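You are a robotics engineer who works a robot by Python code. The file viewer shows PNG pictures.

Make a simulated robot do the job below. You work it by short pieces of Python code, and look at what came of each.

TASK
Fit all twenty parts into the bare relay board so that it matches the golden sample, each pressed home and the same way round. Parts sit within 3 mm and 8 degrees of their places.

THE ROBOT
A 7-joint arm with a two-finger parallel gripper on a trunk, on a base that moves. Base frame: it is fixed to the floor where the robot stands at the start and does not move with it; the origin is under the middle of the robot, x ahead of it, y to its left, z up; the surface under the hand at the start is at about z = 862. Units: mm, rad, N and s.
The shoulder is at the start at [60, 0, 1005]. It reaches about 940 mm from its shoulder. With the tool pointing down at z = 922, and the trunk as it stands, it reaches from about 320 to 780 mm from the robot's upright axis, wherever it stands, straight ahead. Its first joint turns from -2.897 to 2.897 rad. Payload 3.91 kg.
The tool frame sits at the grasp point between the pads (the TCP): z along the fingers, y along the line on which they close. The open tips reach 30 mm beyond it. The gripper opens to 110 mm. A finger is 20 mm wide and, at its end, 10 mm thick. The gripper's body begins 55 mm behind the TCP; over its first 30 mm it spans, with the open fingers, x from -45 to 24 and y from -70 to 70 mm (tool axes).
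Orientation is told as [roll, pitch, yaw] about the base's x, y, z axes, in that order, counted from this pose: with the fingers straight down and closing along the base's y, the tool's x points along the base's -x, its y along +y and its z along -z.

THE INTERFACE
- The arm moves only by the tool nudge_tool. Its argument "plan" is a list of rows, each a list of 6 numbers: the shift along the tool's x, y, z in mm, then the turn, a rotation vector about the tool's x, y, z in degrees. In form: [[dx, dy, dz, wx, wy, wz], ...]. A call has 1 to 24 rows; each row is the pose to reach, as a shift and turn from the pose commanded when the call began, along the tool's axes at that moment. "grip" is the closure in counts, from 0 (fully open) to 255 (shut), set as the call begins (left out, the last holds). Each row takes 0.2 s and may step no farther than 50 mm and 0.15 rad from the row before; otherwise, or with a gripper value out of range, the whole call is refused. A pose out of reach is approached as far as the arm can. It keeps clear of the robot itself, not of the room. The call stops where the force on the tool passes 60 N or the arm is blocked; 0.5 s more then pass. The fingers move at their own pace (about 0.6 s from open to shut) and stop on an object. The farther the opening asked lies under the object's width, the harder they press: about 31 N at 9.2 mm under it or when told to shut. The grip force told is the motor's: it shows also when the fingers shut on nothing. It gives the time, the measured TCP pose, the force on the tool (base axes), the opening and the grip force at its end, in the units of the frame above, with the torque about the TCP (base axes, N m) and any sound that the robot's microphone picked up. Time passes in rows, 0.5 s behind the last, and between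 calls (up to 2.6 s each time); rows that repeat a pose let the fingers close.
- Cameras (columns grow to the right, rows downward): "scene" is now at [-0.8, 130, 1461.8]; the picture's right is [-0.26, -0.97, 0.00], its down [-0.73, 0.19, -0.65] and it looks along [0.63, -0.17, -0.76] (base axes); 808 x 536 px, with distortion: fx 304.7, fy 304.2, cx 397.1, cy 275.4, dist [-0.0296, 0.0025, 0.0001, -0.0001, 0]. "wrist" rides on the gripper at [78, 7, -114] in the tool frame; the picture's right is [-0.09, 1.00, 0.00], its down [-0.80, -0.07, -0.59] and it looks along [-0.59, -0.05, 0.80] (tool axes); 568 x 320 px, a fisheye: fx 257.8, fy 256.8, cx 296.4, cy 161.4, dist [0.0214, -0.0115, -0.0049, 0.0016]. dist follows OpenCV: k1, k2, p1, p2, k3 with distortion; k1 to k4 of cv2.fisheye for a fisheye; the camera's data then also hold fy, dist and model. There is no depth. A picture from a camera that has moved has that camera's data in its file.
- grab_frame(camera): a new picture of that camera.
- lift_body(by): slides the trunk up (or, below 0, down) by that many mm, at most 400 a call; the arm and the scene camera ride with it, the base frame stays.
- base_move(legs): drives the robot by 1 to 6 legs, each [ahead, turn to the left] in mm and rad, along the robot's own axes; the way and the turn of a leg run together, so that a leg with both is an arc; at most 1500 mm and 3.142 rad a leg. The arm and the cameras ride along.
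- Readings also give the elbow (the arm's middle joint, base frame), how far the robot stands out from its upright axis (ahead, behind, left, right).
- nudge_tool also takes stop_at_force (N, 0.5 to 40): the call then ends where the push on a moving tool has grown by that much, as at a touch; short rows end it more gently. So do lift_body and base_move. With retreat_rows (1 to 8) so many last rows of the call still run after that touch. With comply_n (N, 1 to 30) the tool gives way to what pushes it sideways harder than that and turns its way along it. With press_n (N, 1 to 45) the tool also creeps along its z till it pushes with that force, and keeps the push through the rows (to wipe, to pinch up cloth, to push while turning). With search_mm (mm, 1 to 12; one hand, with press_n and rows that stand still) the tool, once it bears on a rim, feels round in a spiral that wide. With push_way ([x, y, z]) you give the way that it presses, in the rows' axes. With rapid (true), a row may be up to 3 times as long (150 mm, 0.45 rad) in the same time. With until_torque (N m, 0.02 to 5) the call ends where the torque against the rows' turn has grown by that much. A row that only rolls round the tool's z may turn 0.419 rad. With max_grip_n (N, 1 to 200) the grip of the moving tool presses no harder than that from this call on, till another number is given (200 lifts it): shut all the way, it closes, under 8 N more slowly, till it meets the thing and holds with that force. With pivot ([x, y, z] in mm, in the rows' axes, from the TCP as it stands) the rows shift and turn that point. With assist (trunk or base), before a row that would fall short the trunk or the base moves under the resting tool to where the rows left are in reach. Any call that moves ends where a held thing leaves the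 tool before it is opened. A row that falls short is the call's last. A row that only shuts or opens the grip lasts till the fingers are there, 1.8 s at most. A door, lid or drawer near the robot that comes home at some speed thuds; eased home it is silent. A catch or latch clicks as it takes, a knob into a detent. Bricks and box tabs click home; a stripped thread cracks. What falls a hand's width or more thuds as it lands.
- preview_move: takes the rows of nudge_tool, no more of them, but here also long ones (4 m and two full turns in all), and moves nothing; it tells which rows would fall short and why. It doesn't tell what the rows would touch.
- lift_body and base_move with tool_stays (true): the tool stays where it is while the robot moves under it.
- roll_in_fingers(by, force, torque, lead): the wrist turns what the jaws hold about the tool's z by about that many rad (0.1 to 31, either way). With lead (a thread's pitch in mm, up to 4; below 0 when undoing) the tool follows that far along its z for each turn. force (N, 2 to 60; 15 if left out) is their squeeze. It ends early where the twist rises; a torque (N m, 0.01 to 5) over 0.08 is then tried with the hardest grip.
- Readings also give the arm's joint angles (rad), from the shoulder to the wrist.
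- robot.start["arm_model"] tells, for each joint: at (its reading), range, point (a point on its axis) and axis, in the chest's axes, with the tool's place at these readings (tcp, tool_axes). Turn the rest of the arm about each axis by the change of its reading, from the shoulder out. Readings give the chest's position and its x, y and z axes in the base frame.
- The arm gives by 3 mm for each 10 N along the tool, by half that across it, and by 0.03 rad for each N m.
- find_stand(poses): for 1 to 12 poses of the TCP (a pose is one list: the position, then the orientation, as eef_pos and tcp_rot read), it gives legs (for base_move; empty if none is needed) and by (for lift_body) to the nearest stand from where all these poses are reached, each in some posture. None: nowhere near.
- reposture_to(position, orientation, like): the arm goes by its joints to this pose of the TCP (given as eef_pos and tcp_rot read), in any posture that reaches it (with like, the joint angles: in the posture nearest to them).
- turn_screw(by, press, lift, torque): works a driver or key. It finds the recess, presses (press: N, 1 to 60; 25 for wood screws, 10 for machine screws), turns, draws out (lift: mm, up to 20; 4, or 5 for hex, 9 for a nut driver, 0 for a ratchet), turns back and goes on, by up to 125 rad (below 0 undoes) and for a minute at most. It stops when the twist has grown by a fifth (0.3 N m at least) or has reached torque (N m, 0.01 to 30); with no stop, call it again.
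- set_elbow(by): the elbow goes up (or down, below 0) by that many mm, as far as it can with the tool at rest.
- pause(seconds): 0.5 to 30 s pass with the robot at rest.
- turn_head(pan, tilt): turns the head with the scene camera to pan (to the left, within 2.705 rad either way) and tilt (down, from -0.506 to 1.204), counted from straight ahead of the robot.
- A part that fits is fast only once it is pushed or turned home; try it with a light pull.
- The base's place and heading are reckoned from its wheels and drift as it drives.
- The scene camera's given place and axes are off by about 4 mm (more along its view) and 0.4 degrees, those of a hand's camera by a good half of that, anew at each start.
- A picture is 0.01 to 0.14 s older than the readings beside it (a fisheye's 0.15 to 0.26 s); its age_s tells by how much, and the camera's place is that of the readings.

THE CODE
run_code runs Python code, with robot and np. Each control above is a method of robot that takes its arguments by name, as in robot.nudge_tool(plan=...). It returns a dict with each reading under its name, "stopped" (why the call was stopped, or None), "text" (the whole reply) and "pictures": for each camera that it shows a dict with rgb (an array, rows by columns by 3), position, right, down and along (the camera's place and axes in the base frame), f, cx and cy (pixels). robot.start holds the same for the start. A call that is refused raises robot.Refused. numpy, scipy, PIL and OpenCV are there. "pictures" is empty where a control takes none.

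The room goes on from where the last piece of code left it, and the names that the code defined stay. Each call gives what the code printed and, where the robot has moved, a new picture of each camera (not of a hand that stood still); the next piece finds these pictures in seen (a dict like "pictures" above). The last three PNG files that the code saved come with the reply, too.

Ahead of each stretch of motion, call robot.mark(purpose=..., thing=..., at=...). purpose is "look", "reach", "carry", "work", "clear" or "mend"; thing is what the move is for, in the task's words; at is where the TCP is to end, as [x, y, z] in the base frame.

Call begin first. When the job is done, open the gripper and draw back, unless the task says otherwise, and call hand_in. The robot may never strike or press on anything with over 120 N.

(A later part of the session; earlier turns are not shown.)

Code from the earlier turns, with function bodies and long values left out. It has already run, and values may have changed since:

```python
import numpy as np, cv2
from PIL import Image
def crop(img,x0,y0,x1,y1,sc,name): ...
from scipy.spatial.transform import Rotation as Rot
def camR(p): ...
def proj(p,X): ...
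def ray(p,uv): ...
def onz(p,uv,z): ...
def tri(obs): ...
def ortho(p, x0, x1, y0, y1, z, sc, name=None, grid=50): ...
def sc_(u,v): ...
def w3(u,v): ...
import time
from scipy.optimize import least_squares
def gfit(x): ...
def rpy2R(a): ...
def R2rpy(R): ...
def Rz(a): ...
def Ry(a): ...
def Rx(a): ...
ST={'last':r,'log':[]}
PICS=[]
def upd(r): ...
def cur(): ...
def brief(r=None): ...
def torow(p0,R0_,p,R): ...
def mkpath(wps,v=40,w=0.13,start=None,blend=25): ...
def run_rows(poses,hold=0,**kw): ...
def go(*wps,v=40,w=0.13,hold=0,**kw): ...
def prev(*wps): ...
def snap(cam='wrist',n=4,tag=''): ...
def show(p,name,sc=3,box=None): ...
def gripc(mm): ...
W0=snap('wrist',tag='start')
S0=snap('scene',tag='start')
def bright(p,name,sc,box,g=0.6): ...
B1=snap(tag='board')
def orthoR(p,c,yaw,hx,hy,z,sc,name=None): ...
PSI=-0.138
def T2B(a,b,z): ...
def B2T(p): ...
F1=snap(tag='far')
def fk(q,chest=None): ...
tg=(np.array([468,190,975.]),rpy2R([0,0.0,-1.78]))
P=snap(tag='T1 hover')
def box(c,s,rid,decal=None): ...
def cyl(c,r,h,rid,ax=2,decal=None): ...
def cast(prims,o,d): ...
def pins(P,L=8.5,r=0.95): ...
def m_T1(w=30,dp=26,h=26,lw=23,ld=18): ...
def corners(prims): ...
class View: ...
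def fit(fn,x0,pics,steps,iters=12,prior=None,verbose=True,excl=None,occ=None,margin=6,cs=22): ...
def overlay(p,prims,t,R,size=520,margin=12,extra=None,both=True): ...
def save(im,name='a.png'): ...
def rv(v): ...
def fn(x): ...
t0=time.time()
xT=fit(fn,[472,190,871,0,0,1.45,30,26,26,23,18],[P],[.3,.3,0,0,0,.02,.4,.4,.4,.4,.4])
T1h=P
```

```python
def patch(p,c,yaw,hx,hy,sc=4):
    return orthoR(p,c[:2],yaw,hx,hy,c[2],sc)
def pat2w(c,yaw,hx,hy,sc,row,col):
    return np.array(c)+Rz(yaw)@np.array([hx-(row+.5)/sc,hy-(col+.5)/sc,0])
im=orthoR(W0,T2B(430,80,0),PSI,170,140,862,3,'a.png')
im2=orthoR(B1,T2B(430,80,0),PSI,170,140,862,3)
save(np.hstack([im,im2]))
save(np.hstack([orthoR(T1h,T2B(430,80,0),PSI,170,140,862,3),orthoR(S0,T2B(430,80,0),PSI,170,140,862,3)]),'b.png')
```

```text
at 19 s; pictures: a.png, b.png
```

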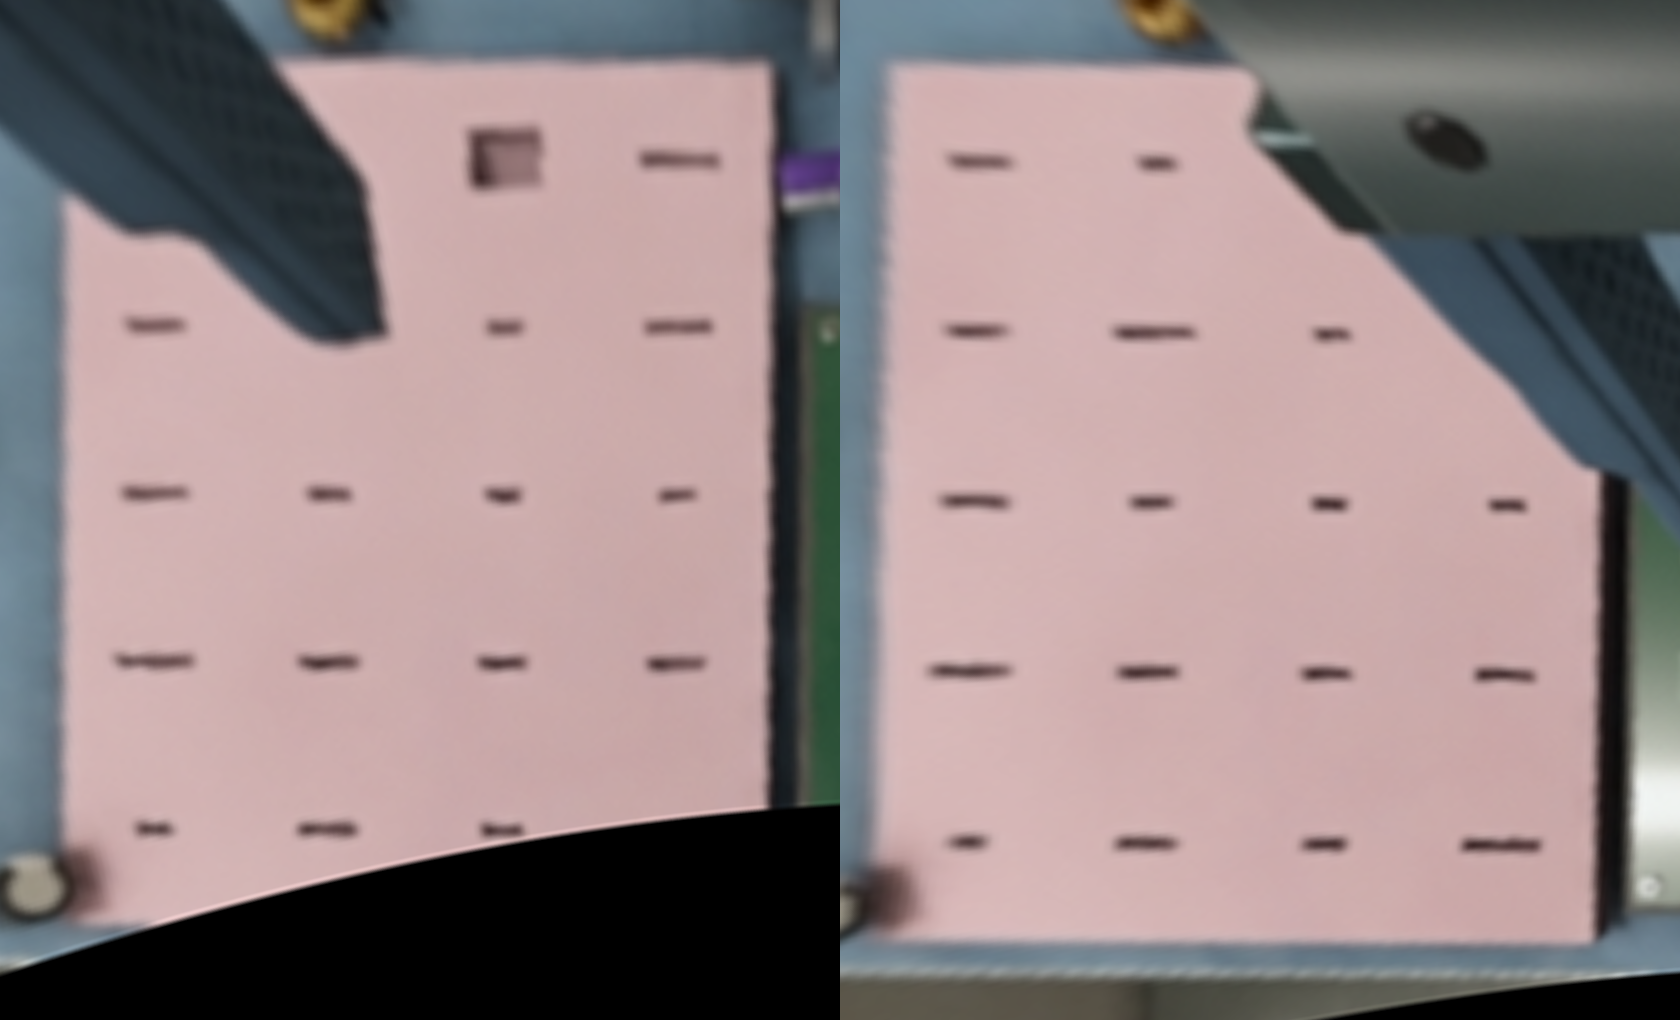

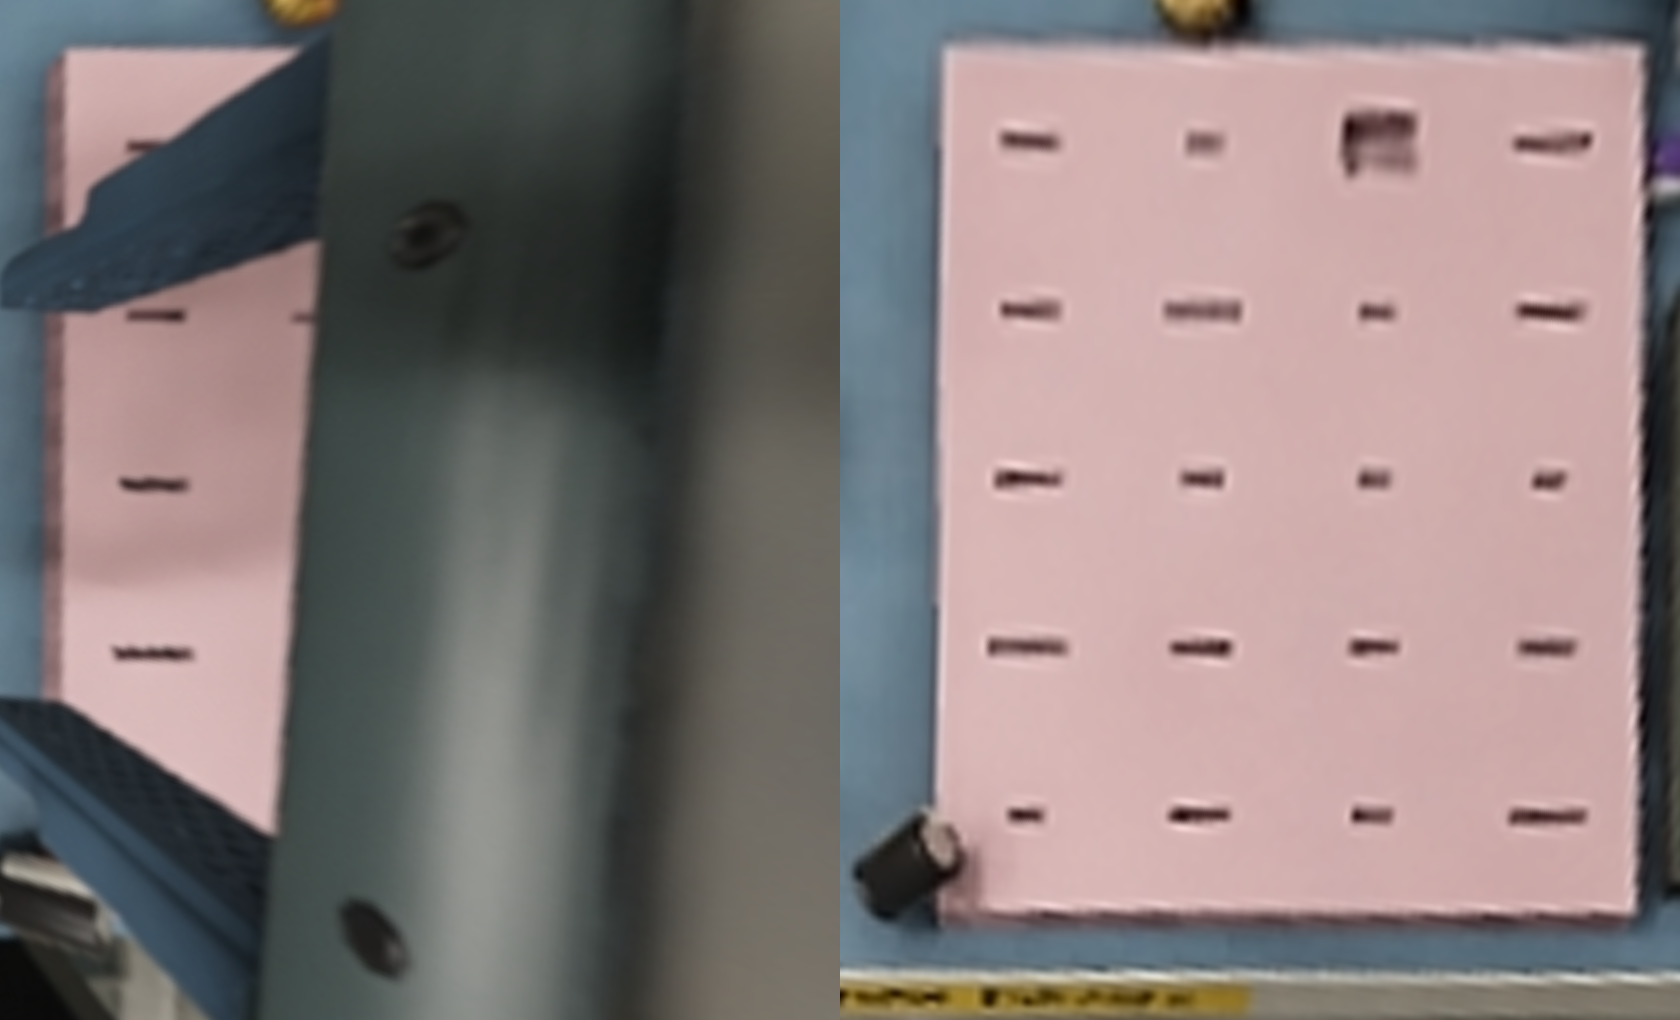

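```python
NAMES=[['T1','C1','U1','C2','U2'],['L1','C3','B1','C4','L2'],['K1','K2','C5','K3','K4'],['X1','X2','X3','X4','X5']]
KIND={'T1':'T','C1':'CB','C2':'CB','U1':'U','U2':'U','L1':'L','L2':'L','C3':'CS','C4':'CS','C5':'CS','B1':'B','K1':'K','K2':'K','K3':'K','K4':'K','X1':'X3','X3':'X3','X4':'X3','X2':'X2','X5':'X2'}
RC={n:(i,j) for i,r_ in enumerate(NAMES) for j,n in enumerate(r_)}
HOLES={'T':[(8,10),(8,-10),(-8,5),(-8,-5)],'CB':[(0,5),(0,-5)],'CS':[(0,3.75),(0,-3.75)],'U':[(0,9),(0,-9)],'L':[(0,8),(0,-8)],'B':[(0,6),(0,-6)],'K':[(0,11),(0,-4),(0,-11)],'X3':[(0,7.5),(0,0),(0,-7.5)],'X2':[(0,3.75),(0,-3.75)]}
OUT={'T':(15,17),'CB':12.5,'CS':9.5,'U':(10.5,13.5),'L':(8,15.5),'B':12.5,'K':(8,16),'X3':(8.2,13.7),'X2':(8.2,9.8)}
BD=dict(a=398.,b=-185.,z=862.,yaw=PSI,pa=45.5,pb=52.5)
FM=dict(a=435.,b=81.,z=863.,yaw=PSI,pa=56.,pb=58.)
def site(n,B=None):
    B=B or BD; i,j=RC[n]; return T2B(B['a'],B['b'],B['z'])+Rz(B['yaw'])@np.array([(1.5-i)*B['pa'],(2-j)*B['pb'],0])
def slot(i,j,B=None):
    B=B or FM; return T2B(B['a'],B['b'],B['z'])+Rz(B['yaw'])@np.array([(2-i)*B['pa'],(1.5-j)*B['pb'],0])
def layers(kind,X,Y):
    sm=lambda d:np.clip(.5-d/.3,0,1)
    dh=np.min([np.hypot(X-x,Y-y) for x,y in HOLES[kind]],0); o=OUT[kind]
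    do=np.hypot(X,Y)-o if np.isscalar(o) else np.maximum(abs(X)-o[0],abs(Y)-o[1])
    L=[sm(dh-1.6),sm(dh-3.0),sm(abs(do)-.35)]
    return L
def roi(p,c,yaw,hx,hy,ss=3):
    H,W=p['rgb'].shape[:2]
    uv=proj(p,np.array([[i*hx,j*hy,0] for i in(-1,1) for j in(-1,1)])@Rz(yaw).T+c)
    if not np.isfinite(uv).all(): return None
    x0,y0=np.floor(uv.min(0)).astype(int);x1,y1=np.ceil(uv.max(0)).astype(int)+1
    if x0<0 or y0<-3 or x1>W or y1>H: return None
    y0=max(y0,0)
    U,V=np.meshgrid(x0-.5+(np.arange((x1-x0)*ss)+.5)/ss,y0-.5+(np.arange((y1-y0)*ss)+.5)/ss)
    Q=(onz(p,np.stack([U,V],-1),c[2])-c)@Rz(yaw)
    def dn(a,sig=0.85 if p['model']=='fisheye' else .5): return cv2.GaussianBlur(cv2.resize(a.astype(np.float32),(x1-x0,y1-y0),interpolation=cv2.INTER_AREA),(0,0),sig).ravel()
    return Q[...,0],Q[...,1],dn,p['rgb'][y0:y1,x0:x1].reshape(-1,3).astype(float)
def find_fp(p,n,rng=5,c=None):
    c=site(n) if c is None else c;k=KIND[n];o=OUT[k];hx,hy=(o,o) if np.isscalar(o) else o
    q=roi(p,c,BD['yaw'],hx+rng+1,hy+rng+1)
    if q is None: return None
    X,Y,dn,I=q; x,y=dn(X),dn(Y)
    I=np.stack([I.mean(1)*.5,I[:,0]-I[:,1]],1)*2
    def cost(dx,dy,full=False):
        w=np.clip((hx+1.2-abs(x-dx)),0,1)*np.clip((hy+1.2-abs(y-dy)),0,1)
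        if np.isscalar(o): w=np.clip(o+1.2-np.hypot(x-dx,y-dy),0,1)
        B0=np.stack([np.ones_like(x),x/10,y/10],1); Bm=np.c_[B0,np.array([dn(l) for l in layers(k,X-dx,Y-dy)]).T]
        sw=np.sqrt(w)[:,None]
        C=np.linalg.lstsq(Bm*sw,I*sw,rcond=None)[0]; C0=np.linalg.lstsq(B0*sw,I*sw,rcond=None)[0]
        f=(((I-Bm@C)*sw)**2).sum()/(((I-B0@C0)*sw)**2).sum()
        if C[5,0]<0 or C[4,1]<0 or C[3,0]>0: f=1.
        return f
    best=min((cost(a,b),a,b) for a in np.arange(-rng,rng+.1,1.25) for b in np.arange(-rng,rng+.1,1.25))
    for st in (.6,.3,.15,.07):
        best=min((cost(best[1]+a*st,best[2]+b*st),best[1]+a*st,best[2]+b*st) for a in(-1,0,1) for b in(-1,0,1))
    return proj(p,c+Rz(BD['yaw'])@np.array([best[1],best[2],0])),best
def find_slot(p,i,j):
    c=slot(i,j);q=roi(p,c,PSI,11,21)
    if q is None: return None
    X,Y,dn,I=q;x,y=dn(X),dn(Y);m=(abs(x)<10)&(abs(y)<20)
    ring=m&((abs(x)>8.5)|(abs(y)>18.5))
    if ring.sum()<5: return None
    med=np.median(I[ring],0)
    if med[0]<120 or med[0]<med[1]+12 or (I[ring,0].min()<med[0]*.78): return None
    w=np.clip(med[0]*.9-I[:,0],0,None)*m
    if w.sum()<100: return None
    return proj(p,c+Rz(PSI)@np.array([(w*x).sum()/w.sum(),(w*y).sum()/w.sum(),0]))
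OBS=[]  # (pic index, kind, key, uv)
def harvest(k,rng=5,thr=.62,board=True,skip=(),cam=lambda p:p):
    p=cam(PICS[k]);nb=[];ns=0
    OBS[:]=[o for o in OBS if not(o[0]==k and o[1] in'bf')]
    for i in range(5):
        for j in range(4):
            if (i,j)==(0,2): continue
            uv=find_slot(p,i,j)
            if uv is not None: OBS.append((k,'f',(i,j),uv));ns+=1
    if board:
        for n in RC:
            if n in skip: continue
            o=find_fp(p,n,rng)
            if o is not None and o[1][0]<thr: OBS.append((k,'b',n,o[0]));nb.append('%s(%.1f,%.1f;%.2f)'%(n,o[1][1],o[1][2],o[1][0]))
    print(k,'slots',ns,' '.join(nb))
t0=time.time()
harvest(0,6);harvest(6,6);harvest(9,board=False);print(time.time()-t0)
```

```text
0 slots 13 T1(3.7,-1.9;0.50) C1(3.4,-2.9;0.44) U1(2.9,-2.8;0.35) C2(2.2,-2.3;0.42) U2(2.8,-2.3;0.22) L1(3.9,-3.4;0.54) C3(2.9,-2.5;0.45) B1(3.0,-1.9;0.34) C4(2.5,-1.1;0.53) L2(3.4,-2.4;0.42) K1(3.6,-1.0;0.35) K2(2.8,-1.5;0.43) C5(3.0,-1.2;0.48) K3(2.4,-1.1;0.36) K4(2.8,-1.4;0.46)
6 slots 16 C1(-0.4,0.9;0.44) U1(-0.9,0.6;0.29) C2(-1.4,-0.2;0.24) U2(-2.0,-0.5;0.32) C3(-0.7,1.4;0.35) B1(-0.9,0.8;0.25) C4(-1.9,-0.3;0.44) L2(-1.5,-0.4;0.38) K1(-1.1,3.0;0.32) K2(-1.6,2.1;0.47) C5(-1.6,0.3;0.41) K3(-2.1,0.6;0.38) K4(-2.3,-0.2;0.45) X2(-1.9,2.4;0.23) X3(-2.2,1.4;0.36) X4(-2.4,0.8;0.34) X5(-2.8,0.2;0.33)
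9 slots 2 
4.549522161483765
at 19 s; pictures: none, as the robot has not moved
```

```python
def addpt(name,*obs):
    for k,uv in obs: OBS.append((k,'p',name,np.array(uv,float)))
OBS.append((9,'f',(1,0),np.array(w3(1084,450))))
addpt('fc1',(9,w3(1318,349)),(7,w3(1202,29)),(6,w3(1569,592)))
addpt('fc2',(0,w3(922,438)),(7,w3(465,111)))
addpt('green',(0,w3(979,522)),(7,w3(618,268)),(2,w3(1278,58)))
addpt('bolt',(9,w3(1352,183)),(7,w3(1355,74)),(6,w3(1612,590)))
addpt('plug',(9,w3(484,310)),(0,w3(1466,50)))
addpt('T1top',(9,w3(926,220)),(0,w3(1437,305)))
addpt('gscrew',(0,w3(923,487)),(7,w3(437,179)))
addpt('gbuz',(2,w3(907,286)),(7,w3(141,565)))
addpt('gX1',(2,w3(1193,27)),(7,w3(329,251)),(0,w3(878,526)))
addpt('sock',(9,w3(1420,56)),(7,w3(1521,113)),(0,w3(1411,503)),(6,w3(1685,604)))
Rtc0=np.mean([PICS[k]['R'].T@camR(PICS[k]).T for k in (0,2,6,7,9)],0); u,_,vt=np.linalg.svd(Rtc0); Rtc0=u@vt
ttc0=np.array([78,7,-114.])
def setcam(p,t,R,K=None):
    q=dict(p); q['position']=t; q['right'],q['down'],q['along']=R.T
    if K is not None: q['f']=257.8*(1+K[0]);q['fy']=256.8*(1+K[0]);q['cx']=296.4+K[1];q['cy']=161.4+K[2]
    return q
def toolpose(p,mode):
    if mode=='tcp': return p['tcp'],p['R']
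    u,_,vt=np.linalg.svd(camR(p).T); R=u@vt@Rtc0.T
    return p['position']-R@ttc0,R
def BA(mode,sp=.5,sr=.0015,sK=(1e-5,1e-3,1e-3),ks=None,verbose=True,sz=None):
    ks=ks or sorted({o[0] for o in OBS}); ob=[o for o in OBS if o[0] in ks]; names=sorted({o[2] for o in ob if o[1]=='p'})
    X0=[tri([(PICS[o[0]],o[3]) for o in ob if o[2]==n])[0] for n in names]
    keys=['a','b','z','yaw','pa','pb']
    x0=np.r_[np.zeros(9),[BD[k] for k in keys],[FM[k] for k in keys],np.zeros(6*len(ks)),np.ravel(X0)]
    sig=np.array([.25 if o[1]=='b' else .35 if o[1]=='f' else .6 for o in ob]);UV=np.array([o[3] for o in ob]);KK=np.array([o[0] for o in ob])
    def f(x,full=False):
        B=dict(zip(keys,x[9:15]));Fm=dict(zip(keys,x[15:21]));e=x[21:21+6*len(ks)].reshape(-1,6);PP=dict(zip(names,x[21+6*len(ks):].reshape(-1,3)))
        bo=T2B(B['a'],B['b'],B['z']);bR=Rz(B['yaw']);fo=T2B(Fm['a'],Fm['b'],Fm['z']);fR=Rz(Fm['yaw'])
        X=np.array([bo+bR@[(1.5-RC[o[2]][0])*B['pa'],(2-RC[o[2]][1])*B['pb'],0] if o[1]=='b' else fo+fR@[(2-o[2][0])*Fm['pa'],(1.5-o[2][1])*Fm['pb'],0] if o[1]=='f' else PP[o[2]] for o in ob])
        res=np.zeros((len(ob),2));Rh=Rtc0@rv(x[3:6])
        for i,k in enumerate(ks):
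            t,R=toolpose(PICS[k],mode);t=t+e[i,:3];R=rv(e[i,3:])@R
            res[KK==k]=proj(setcam(PICS[k],t+R@(ttc0+x[:3]),R@Rh,x[6:9]),X[KK==k])-UV[KK==k]
        if full: return res,e,B,Fm,PP
        z=res/sig[:,None]; z=z/(1+(z**2).sum(1,keepdims=True)/9)**.25
        return np.r_[z.ravel(),x[:3]/2.5,x[3:6]/.005,x[6:9]/np.array(sK),(e/np.array([sp]*3+[sr]*3)).ravel()]
    o=least_squares(f,x0,x_scale='jac');x=o.x;res,e,B,Fm,PP=f(x,True)
    sd=np.sqrt(np.diag(np.linalg.pinv(o.jac.T@o.jac)))
    if verbose:
        print(mode,'cost %.1f'%o.cost,'he',x[:3],x[3:6]*1e3,'sd',sd[:3],sd[3:6]*1e3,'K',x[6:9])
        print(' board',x[9:15],sd[9:15],'\n foam',x[15:21])
        for i,k in enumerate(ks): print('  ',k,e[i,:3],e[i,3:]*1e3,'rms %.2f'%np.sqrt((res[KK==k]**2).mean()),(KK==k).sum())
    return x,B,Fm,PP,dict(zip(ks,e))
for mode in('cam','tcp'):
    o=BA(mode)
o=BA('cam',sK=(.01,3,3))
```

```text
cam cost 58.9 he [-0.729  1.082 -4.207] [-5.457 -4.544  1.64 ] sd [0.804 0.849 1.308] [2.153 1.878 1.919] K [-0.  0. -0.]
 board [ 401.219 -184.384  872.396   -0.148   44.95    51.958] [0.865 0.89  1.749 0.002 0.185 0.198] 
 foam [437.162  81.816 869.167  -0.148  55.795  57.799]
   0 [-0.41   0.655  0.972] [ 2.019  1.705 -0.515] rms 0.33 35
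   2 [ 0.261 -0.422  0.053] [-0.837 -0.367 -0.303] rms 0.26 3
   6 [ 0.849  0.054 -0.604] [-1.245 -2.095 -0.091] rms 0.20 36
   7 [-0.811 -0.374 -0.454] [-0.579  0.558  0.321] rms 0.22 8
   9 [0.111 0.087 0.034] [ 0.209 -0.075  0.162] rms 0.22 8
tcp cost 52.3 he [-1.6    0.001 -4.178] [-5.147 -2.907  0.829] sd [0.802 0.847 1.305] [2.149 1.875 1.91 ] K [-0.  0. -0.]
 board [ 402.012 -184.934  872.575   -0.146   44.903   51.912] [0.863 0.889 1.75  0.002 0.185 0.198] 
 foam [437.517  81.284 869.285  -0.147  55.767  57.828]
   0 [-0.342  0.527  0.774] [1.189 1.621 0.63 ] rms 0.30 35
   2 [ 0.152 -0.214  0.085] [-0.501 -0.176 -0.068] rms 0.21 3
   6 [ 0.677 -0.026 -0.554] [-1.028 -1.993 -1.389] rms 0.20 36
   7 [-0.563 -0.38  -0.393] [-0.482  0.376  0.328] rms 0.19 8
   9 [0.075 0.093 0.088] [0.178 0.095 0.255] rms 0.21 8
cam cost 54.3 he [-1.69   1.784 -2.32 ] [-5.299  1.371  2.372] sd [0.891 0.901 1.499] [3.65  3.887 1.94 ] K [-0.007  2.776  0.022]
 board [ 400.347 -185.436  871.953   -0.149   45.055   52.136] [0.921 0.968 1.786 0.002 0.198 0.217] 
 foam [436.6    81.469 868.226  -0.148  56.049  57.947]
   0 [-0.325  0.859  0.684] [2.923 1.479 0.329] rms 0.31 35
   2 [ 0.269 -0.444  0.062] [-0.881 -0.408 -0.324] rms 0.28 3
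   6 [ 0.623 -0.103 -0.53 ] [-1.927 -1.654 -0.331] rms 0.19 36
   7 [-0.681 -0.373 -0.362] [-0.463  0.475  0.22 ] rms 0.20 8
   9 [0.113 0.06  0.146] [ 0.15  -0.124  0.132] rms 0.23 8
at 19 s; pictures: none, as the robot has not moved
```

```python
x,B,Fm,PP,E=BA('tcp',verbose=False); print({k:v.round(1) for k,v in PP.items()})
HE=dict(t=ttc0+x[:3],R=Rtc0@rv(x[3:6]),K=x[6:9])
def toolcam(p,he=None): he=he or HE; return setcam(p,he['t'],he['R'],he['K'])
ims=[]
for p,boxes in((W0,[(185,105,235,155),(365,92,415,142)]),(T1h,[(200,105,250,155),(345,92,395,142)])):
  row=[]
  for bx,sg in zip(boxes,(-1,1)):
    im=cv2.resize(p['rgb'][bx[1]:bx[3],bx[0]:bx[2]],None,fx=12,fy=12,interpolation=cv2.INTER_CUBIC); im=((im/255.)**.6*255).astype(np.uint8)
    for he,col in((dict(t=ttc0,R=Rtc0,K=[0,0,0]),(255,0,0)),(HE,(0,255,0))):
        g=p['gap']/2
        pts=np.array([[10,sg*g,0],[10,sg*g,30],[-10,sg*g,30],[-10,sg*g,0],[-10,sg*g,30],[10,sg*g,30],[10,sg*(g+10),30],[10,sg*(g+10),0]])
        uv=(proj(toolcam(p,he),pts)-bx[:2]+.5)*12-.5
        cv2.polylines(im,[uv.astype(np.int32)],False,col,1)
    row.append(im)
  ims.append(np.hstack(row))
save(np.vstack(ims))
```

```text
{'T1top': array([482.3, 199.7, 890.1]), 'bolt': array([622.5, 172.6, 863.1]), 'fc1': array([603.8, 115.5, 869.2]), 'fc2': array([ 571.1, -115.5,  866.6]), 'gX1': array([ 590.7, -143.6,  923.8]), 'gbuz': array([ 644.7, -257.3,  978.1]), 'green': array([640.4, -82.7, 868.6]), 'gscrew': array([ 587.4, -117.3,  894.4]), 'plug': array([330.7, 212.8, 864.1]), 'sock': array([629.6, 220.5, 897.5])}
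at 19 s; pictures: a.png
```

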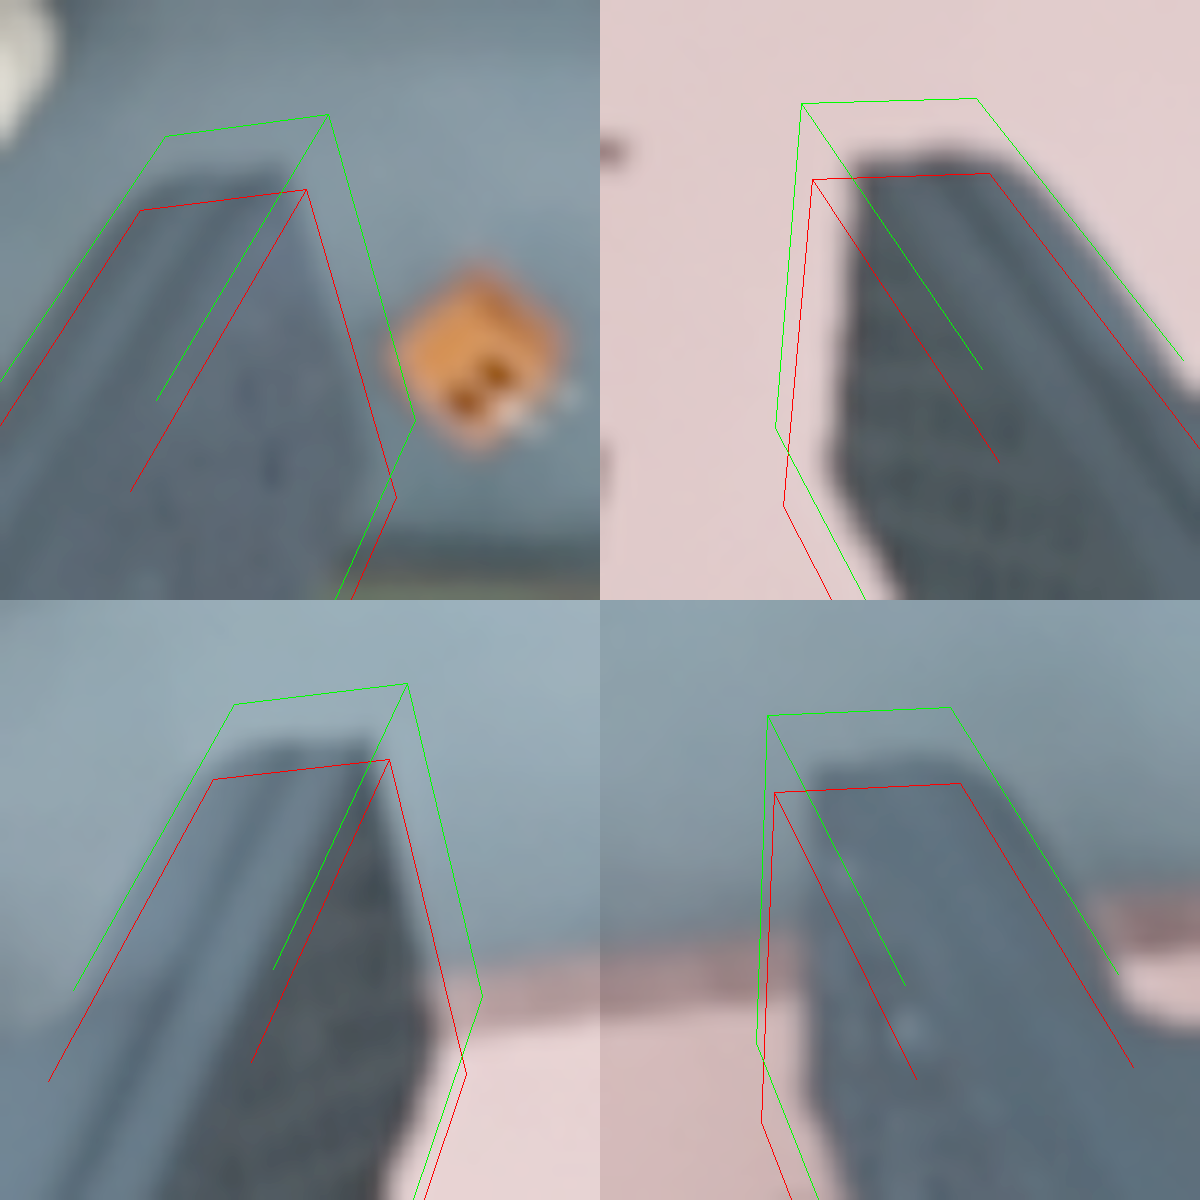

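```python
BD.update(B); FM.update(Fm)
def cam(k):
    p=PICS[k]; t,R=p['tcp'],p['R']
    if k in E: t=t+E[k][:3]; R=rv(E[k][3:])@R
    return setcam(p,t+R@HE['t'],R@HE['R'],HE['K'])
def fn(x): return m_T1(*x[6:]),x[:3],Rz(x[5])@rv([x[3],x[4],0])
xT=fit(fn,[482.3,199.7,866,0,0,1.28,30,26,24,24,19],[cam(9),cam(0)],[.3,.3,0.3,0.02,0.02,.02,.4,.4,.4,.4,.4],prior=[5,5,5,.03,.03,1,3,3,3,3,3],iters=20)
save(np.vstack([overlay(cam(9),*fn(xT)),overlay(cam(0),*fn(xT))]))
```

```text
x [481.759 199.066 861.043  -0.002   0.035   1.252  31.789  25.991  28.878  26.645  18.195] 
sd [0.181 0.162 0.46  0.007 0.006 0.004 0.145 0.169 0.502 0.209 0.174] cost 90.6 it 19
at 19 s; pictures: a.png
```

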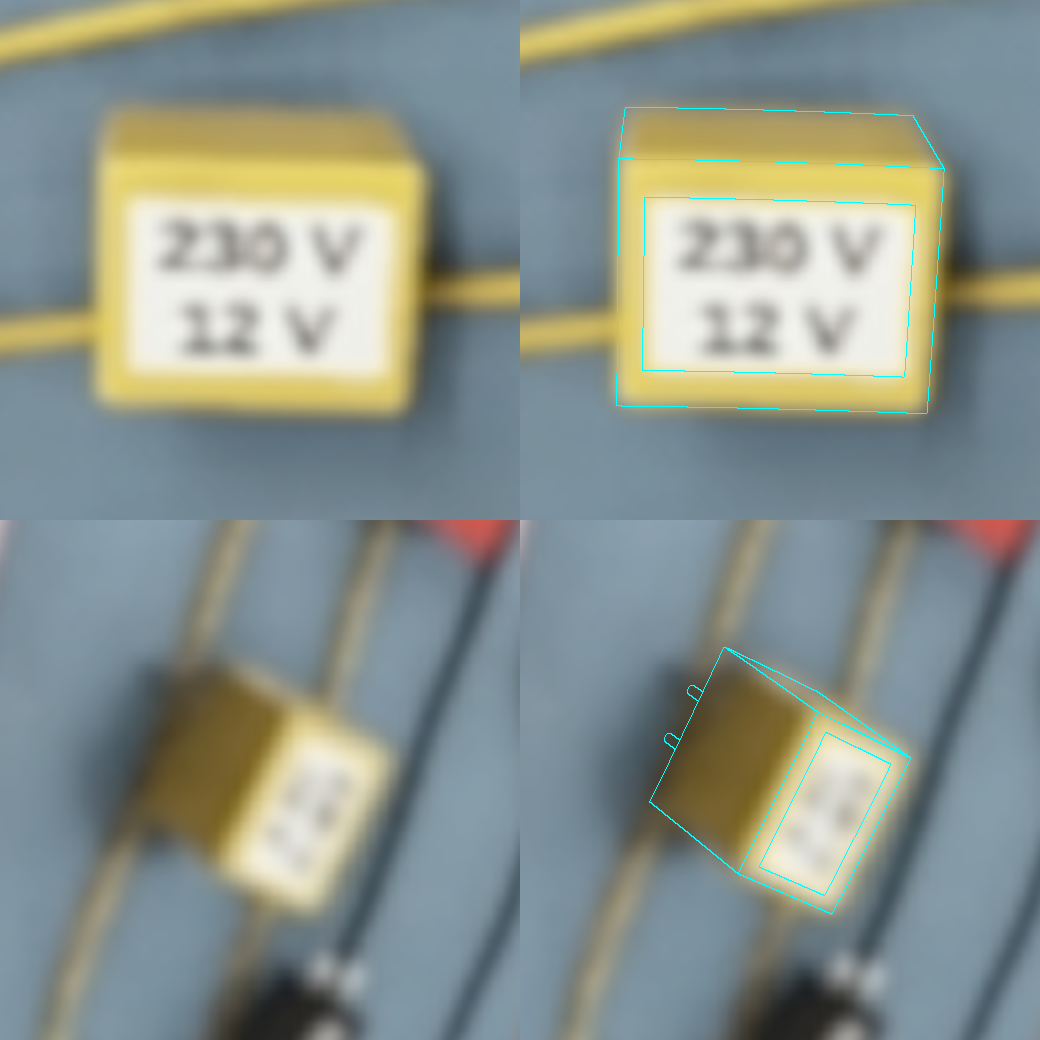

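```python
pT=xT[:3]+Rz(xT[5])@rv([xT[3],xT[4],0])@np.array([0,0,18]); Rg=rpy2R([0,0,xT[5]-np.pi])
go((np.array([pT[0],pT[1],935]),Rg),(np.array([pT[0],pT[1],901]),Rg),v=25,grip=gripc(50),hold=1)
P=snap(tag='T1 grasp'); k=len(PICS)-1; show(P,'a.png',5,(180,20,430,200))
save(overlay(cam(k),*fn(xT)),'b.png')
```

```text
t 20.2 pos [481.3, 200.7, 900.2] rot [-0.001, -0.003, -1.891] F [-0.3, -0.2, -0.5] T [-0.02, 0.03, -0.01] gap 50.1 gf 0.1 stop None
   q [-0.71, 0.464, -0.33, 1.932, 0.208, 0.78, 2.155] elbow [220.5, 124.5, 1329.9]
   >> joints allow a turn about the tool's z of: [1.571, -6.283]
pic 10 wrist T1 grasp
at 20 s; pictures: scene, wrist, a.png, b.png
```

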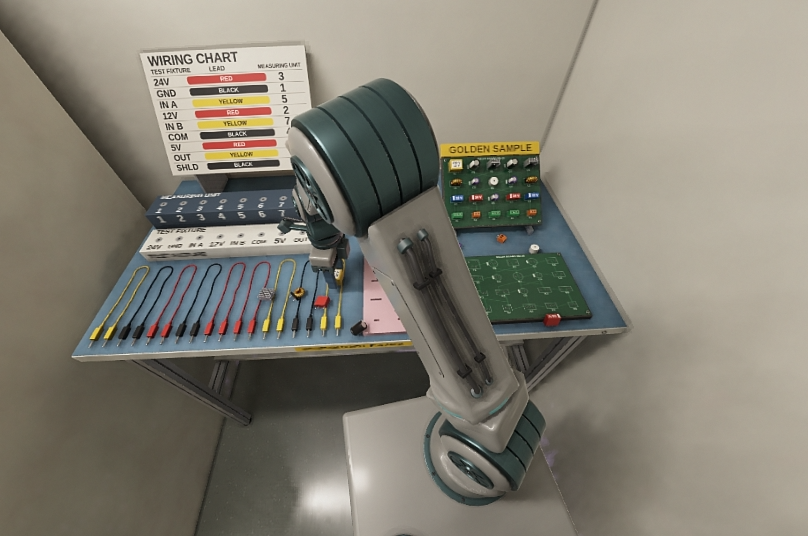

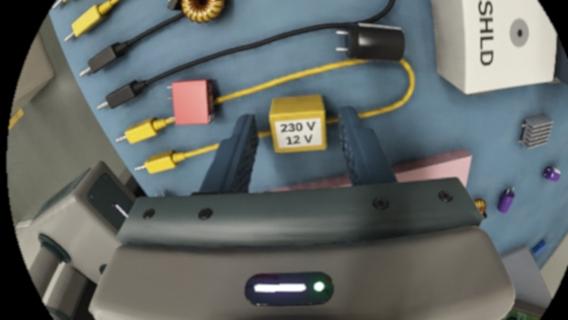

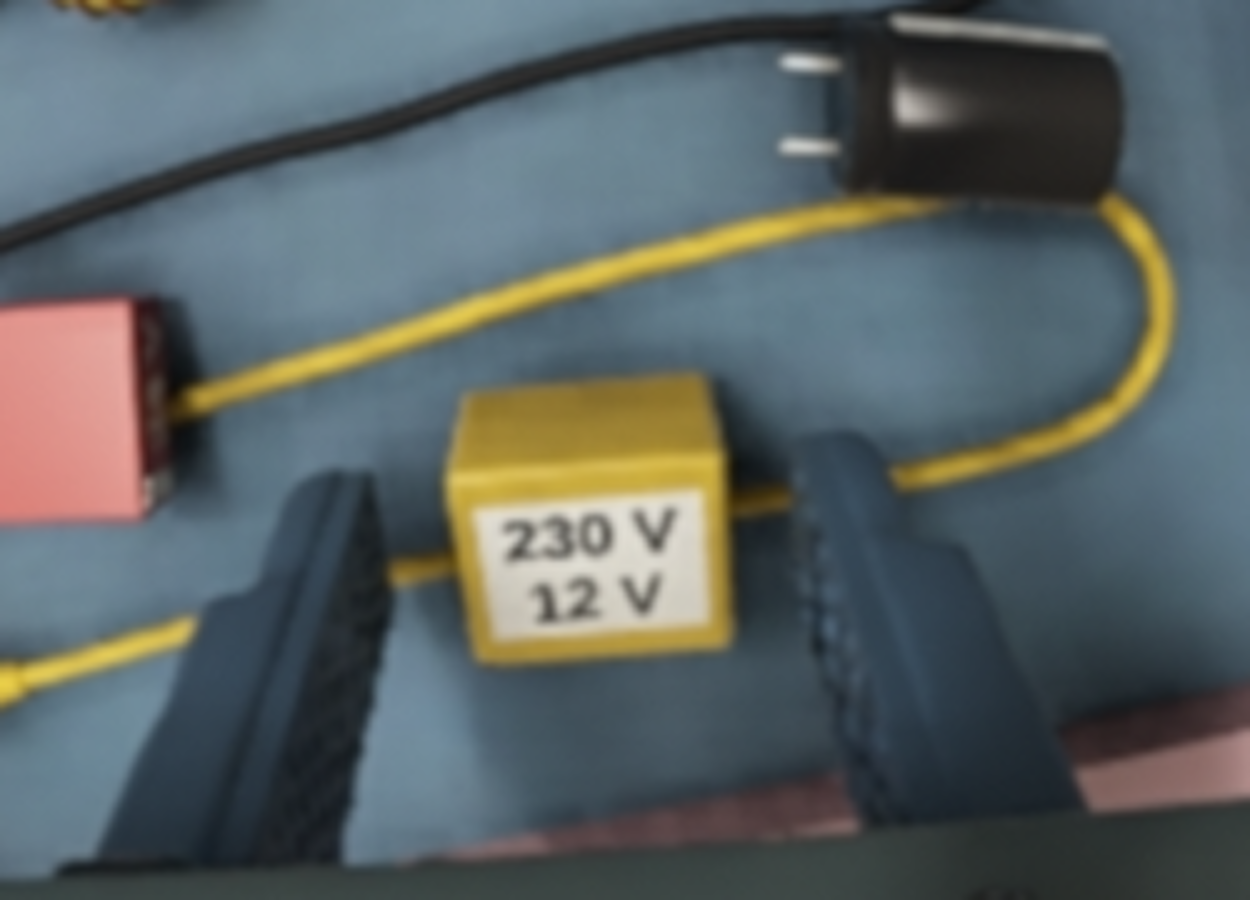

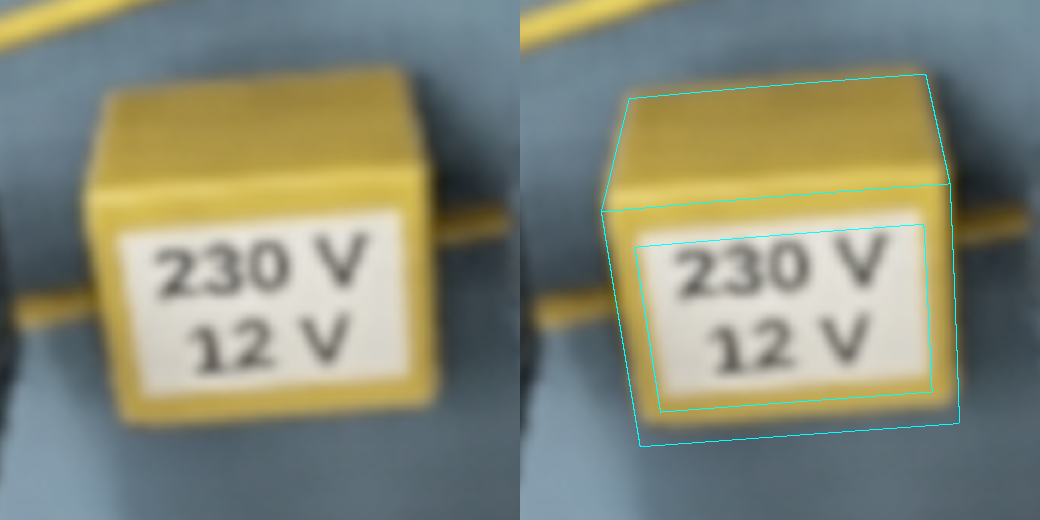

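```python
def match(k1,uv1,z,k2,h=7,rng=5,sc=4):
    p1,p2=cam(k1),cam(k2); c=onz(p1,np.array(uv1,float),z)
    A=patch(p1,c,0,h,h,sc).astype(np.float32); Bq=patch(p2,c,0,h+rng,h+rng,sc).astype(np.float32)
    m=cv2.matchTemplate(Bq,A,cv2.TM_CCOEFF_NORMED); i,j=np.unravel_index(m.argmax(),m.shape)
    if i in(0,m.shape[0]-1) or j in(0,m.shape[1]-1): return None,m.max()
    di=.5*(m[i-1,j]-m[i+1,j])/(m[i-1,j]-2*m[i,j]+m[i+1,j]); dj=.5*(m[i,j-1]-m[i,j+1])/(m[i,j-1]-2*m[i,j]+m[i,j+1])
    return proj(p2,c+np.array([rng-(i+di)/sc,rng-(j+dj)/sc,0])),m.max()
def autopt(name,k1,uv1,z,ks,h=7,thr=.75):
    OBS[:]=[o for o in OBS if o[2]!=name]
    ob=[(k1,uv1)];s=[]
    for k in ks:
        uv,c=match(k1,uv1,z,k,h); s.append((k,round(float(c),2)))
        if uv is not None and c>thr: ob.append((k,uv))
    if len(ob)>1: addpt(name,*ob)
    print(name,s)
autopt('T1top',9,w3(926,220),887,[10,0],h=12)
autopt('T1a',9,w3(890,200),887,[10],h=5)
autopt('T1b',9,w3(965,245),887,[10],h=5)
autopt('plug',9,w3(500,307),860,[10,0],h=9)
autopt('plug2',9,w3(466,223),860,[10,0],h=9)
autopt('plug3',9,w3(436,132),860,[10,0],h=9)
autopt('plug4',9,w3(405,44),860,[10,0],h=9)
autopt('cappin',9,w3(1030,42),865,[10],h=8)
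autopt('txt',9,w3(1340,85),895,[10,7,0],h=12)
autopt('sock',9,w3(1420,56),895,[10,7,0,6],h=10)
autopt('fc1',9,w3(1318,349),866,[10,7,6],h=8)
autopt('bolt',9,w3(1352,183),862,[7],h=6)
autopt('red',9,w3(685,137),874,[10,0],h=17)
autopt('cap2',7,w3(932,245),866,[10,9,2,0],h=16,thr=.7)
autopt('hs',7,w3(1205,272),873,[10,9,2],h=16,thr=.7)
for mode in('cam','tcp'): o=BA(mode); print({k:v.round(1) for k,v in o[3].items()})
```

```text
T1top [(10, 0.95), (0, 0.77)]
T1a [(10, 0.94)]
T1b [(10, 0.98)]
plug [(10, 0.96), (0, 0.54)]
plug2 [(10, 0.9), (0, 0.65)]
plug3 [(10, 0.93), (0, 0.67)]
plug4 [(10, 0.94), (0, 0.57)]
cappin [(10, 0.97)]
txt [(10, 0.96), (7, 0.44), (0, 0.81)]
sock [(10, 0.99), (7, 0.99), (0, 0.93), (6, 0.92)]
fc1 [(10, 0.99), (7, 0.96), (6, 0.95)]
bolt [(7, 0.42)]
red [(10, 0.93), (0, 0.24)]
cap2 [(10, 0.3), (9, 0.43), (2, 0.71), (0, 0.73)]
hs [(10, 0.45), (9, 0.49), (2, 0.46)]
cam cost 57.7 he [-0.746  1.149 -4.155] [-5.156 -5.751  0.792] sd [0.741 0.804 1.286] [2.133 1.86  1.92 ] K [-0.  0.  0.]
 board [ 401.126 -184.916  872.007   -0.148   44.994   52.02 ] [0.831 0.825 1.711 0.002 0.182 0.194] 
 foam [437.005  81.589 868.312  -0.147  55.861  57.825]
   0 [-0.492  0.763  0.846] [ 2.064  1.726 -0.307] rms 0.30 36
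   2 [ 0.292 -0.501  0.016] [-1.148 -0.385 -0.442] rms 0.25 4
   6 [ 0.864 -0.061 -0.631] [-1.481 -2.071 -0.06 ] rms 0.17 34
   7 [-0.767 -0.306 -0.513] [-0.399  0.469 -0.012] rms 0.22 8
   9 [ 0.195  0.266 -0.06 ] [ 0.363  0.162 -0.008] rms 0.17 15
   10 [-0.092 -0.161  0.342] [-0.1   -0.454  0.34 ] rms 0.13 12
{'T1a': array([474.2, 208.5, 888.1]), 'T1b': array([490. , 190.5, 888.6]), 'T1top': array([481.8, 200.5, 888.5]), 'cap2': array([659.3,  19.9, 867.6]), 'cappin': array([524. , 237.3, 865. ]), 'fc1': array([604. , 116.3, 868. ]), 'fc2': array([ 570. , -115.4,  867.2]), 'gX1': array([ 589.4, -142.9,  925.1]), 'gbuz': array([ 642.9, -256. ,  979.5]), 'green': array([639.2, -82.4, 869.8]), 'gscrew': array([ 586.3, -117.2,  895. ]), 'plug': array([336.9, 213.1, 864.9]), 'plug2': array([341.3, 244.7, 865.8]), 'plug3': array([344.8, 276.4, 863.1]), 'plug4': array([346.8, 308.4, 861.4]), 'red': array([422.8, 241.1, 869.1]), 'sock': array([630.1, 221.5, 895.8]), 'txt': array([601.6, 215.6, 895.7])}
tcp cost 52.4 he [-1.835  0.238 -4.23 ] [-4.233 -3.926  0.174] sd [0.738 0.803 1.285] [2.132 1.859 1.914] K [-0.  0. -0.]
 board [ 401.958 -185.209  872.183   -0.146   44.947   51.977] [0.83  0.824 1.712 0.002 0.182 0.194] 
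 foam [437.439  81.346 868.457  -0.146  55.835  57.867]
   0 [-0.366  0.611  0.669] [1.202 1.539 0.769] rms 0.28 36
   2 [ 0.156 -0.272  0.056] [-0.746 -0.132 -0.056] rms 0.21 4
   6 [ 0.666 -0.142 -0.58 ] [-1.284 -2.035 -1.361] rms 0.18 34
   7 [-0.505 -0.314 -0.445] [-0.273  0.245 -0.102] rms 0.18 8
   9 [ 0.104  0.632 -0.009] [ 0.594  0.289 -0.017] rms 0.17 15
   10 [-0.055 -0.515  0.308] [-0.138 -0.369  0.494] rms 0.12 12
{'T1a': array([474.5, 207.9, 888. ]), 'T1b': array([490.3, 190. , 888.6]), 'T1top': array([482.2, 200.1, 888.8]), 'cap2': array([660.5,  20. , 865.9]), 'cappin': array([524.4, 236.7, 865. ]), 'fc1': array([604.1, 116. , 868.5]), 'fc2': array([ 571.1, -115.7,  866.2]), 'gX1': array([ 590.7, -143.7,  923.6]), 'gbuz': array([ 644.7, -257.4,  978. ]), 'green': array([640.6, -82.8, 868.1]), 'gscrew': array([ 587.5, -117.4,  894.1]), 'plug': array([336.8, 212.5, 864.1]), 'plug2': array([341.2, 244.2, 864.9]), 'plug3': array([344.6, 276. , 862.1]), 'plug4': array([346.5, 308.1, 860.2]), 'red': array([423. , 240.5, 868.7]), 'sock': array([629.9, 220.9, 896.5]), 'txt': array([601.5, 215.1, 896.2])}
at 20 s; pictures: none, as the robot has not moved
```

```python
x,B,Fm,PP,E=BA('tcp',verbose=False); BD.update(B); FM.update(Fm); HE=dict(t=ttc0+x[:3],R=Rtc0@rv(x[3:6]),K=x[6:9])
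def grip(g,n=1,**kw):
    r=upd(robot.nudge_tool(plan=[[0]*6]*n,grip=g,**kw)); brief(r); return r
grip(255)
P=snap(tag='T1 closed'); show(P,'a.png',5,(180,20,430,200))
if 26<ST['last']['finger_gap']<34:
    p,R=cur(); s=site('T1'); Rp=rpy2R([0,0,BD['yaw']-np.pi])
    tg=np.array([s[0],s[1],934]); robot.mark(purpose='carry',thing='transformer T1',at=[s[0],s[1],911])
    go((p+[0,0,30],R),(p+[0,-30,55],R),(tg+[0,40,20],rpy2R([0,0,BD['yaw']-np.pi+.15])),(tg,Rp),hold=1)
    P=snap(tag='T1 over site'); show(P,'b.png',3)
```

```text
t 21.0 pos [480.5, 200.5, 900.4] rot [-0.001, -0.003, -1.891] F [0.53, -0.06, 0.78] T [0.0, -0.03, 0.01] gap 31.0 gf 30.7 stop None
   q [-0.71, 0.464, -0.33, 1.93, 0.208, 0.78, 2.155] elbow [220.5, 124.5, 1329.9]
   >> joints allow a turn about the tool's z of: [1.571, -6.283]
pic 11 wrist T1 closed
t 24.4 pos [456.3, -146.3, 933.2] rot [-0.007, -0.004, 2.998] F [0.1, -0.4, 0.3] T [-0.02, 0.01, -0.02] gap 31.0 gf 31.1 stop None
   q [-0.283, 0.389, -0.764, 2.051, 0.367, 0.843, 2.59] elbow [228.4, 18.5, 1346.2]
   >> joints allow a turn about the tool's z of: [1.047, -6.283]
pic 12 wrist T1 over site
at 24 s; pictures: scene, wrist, a.png, b.png
```

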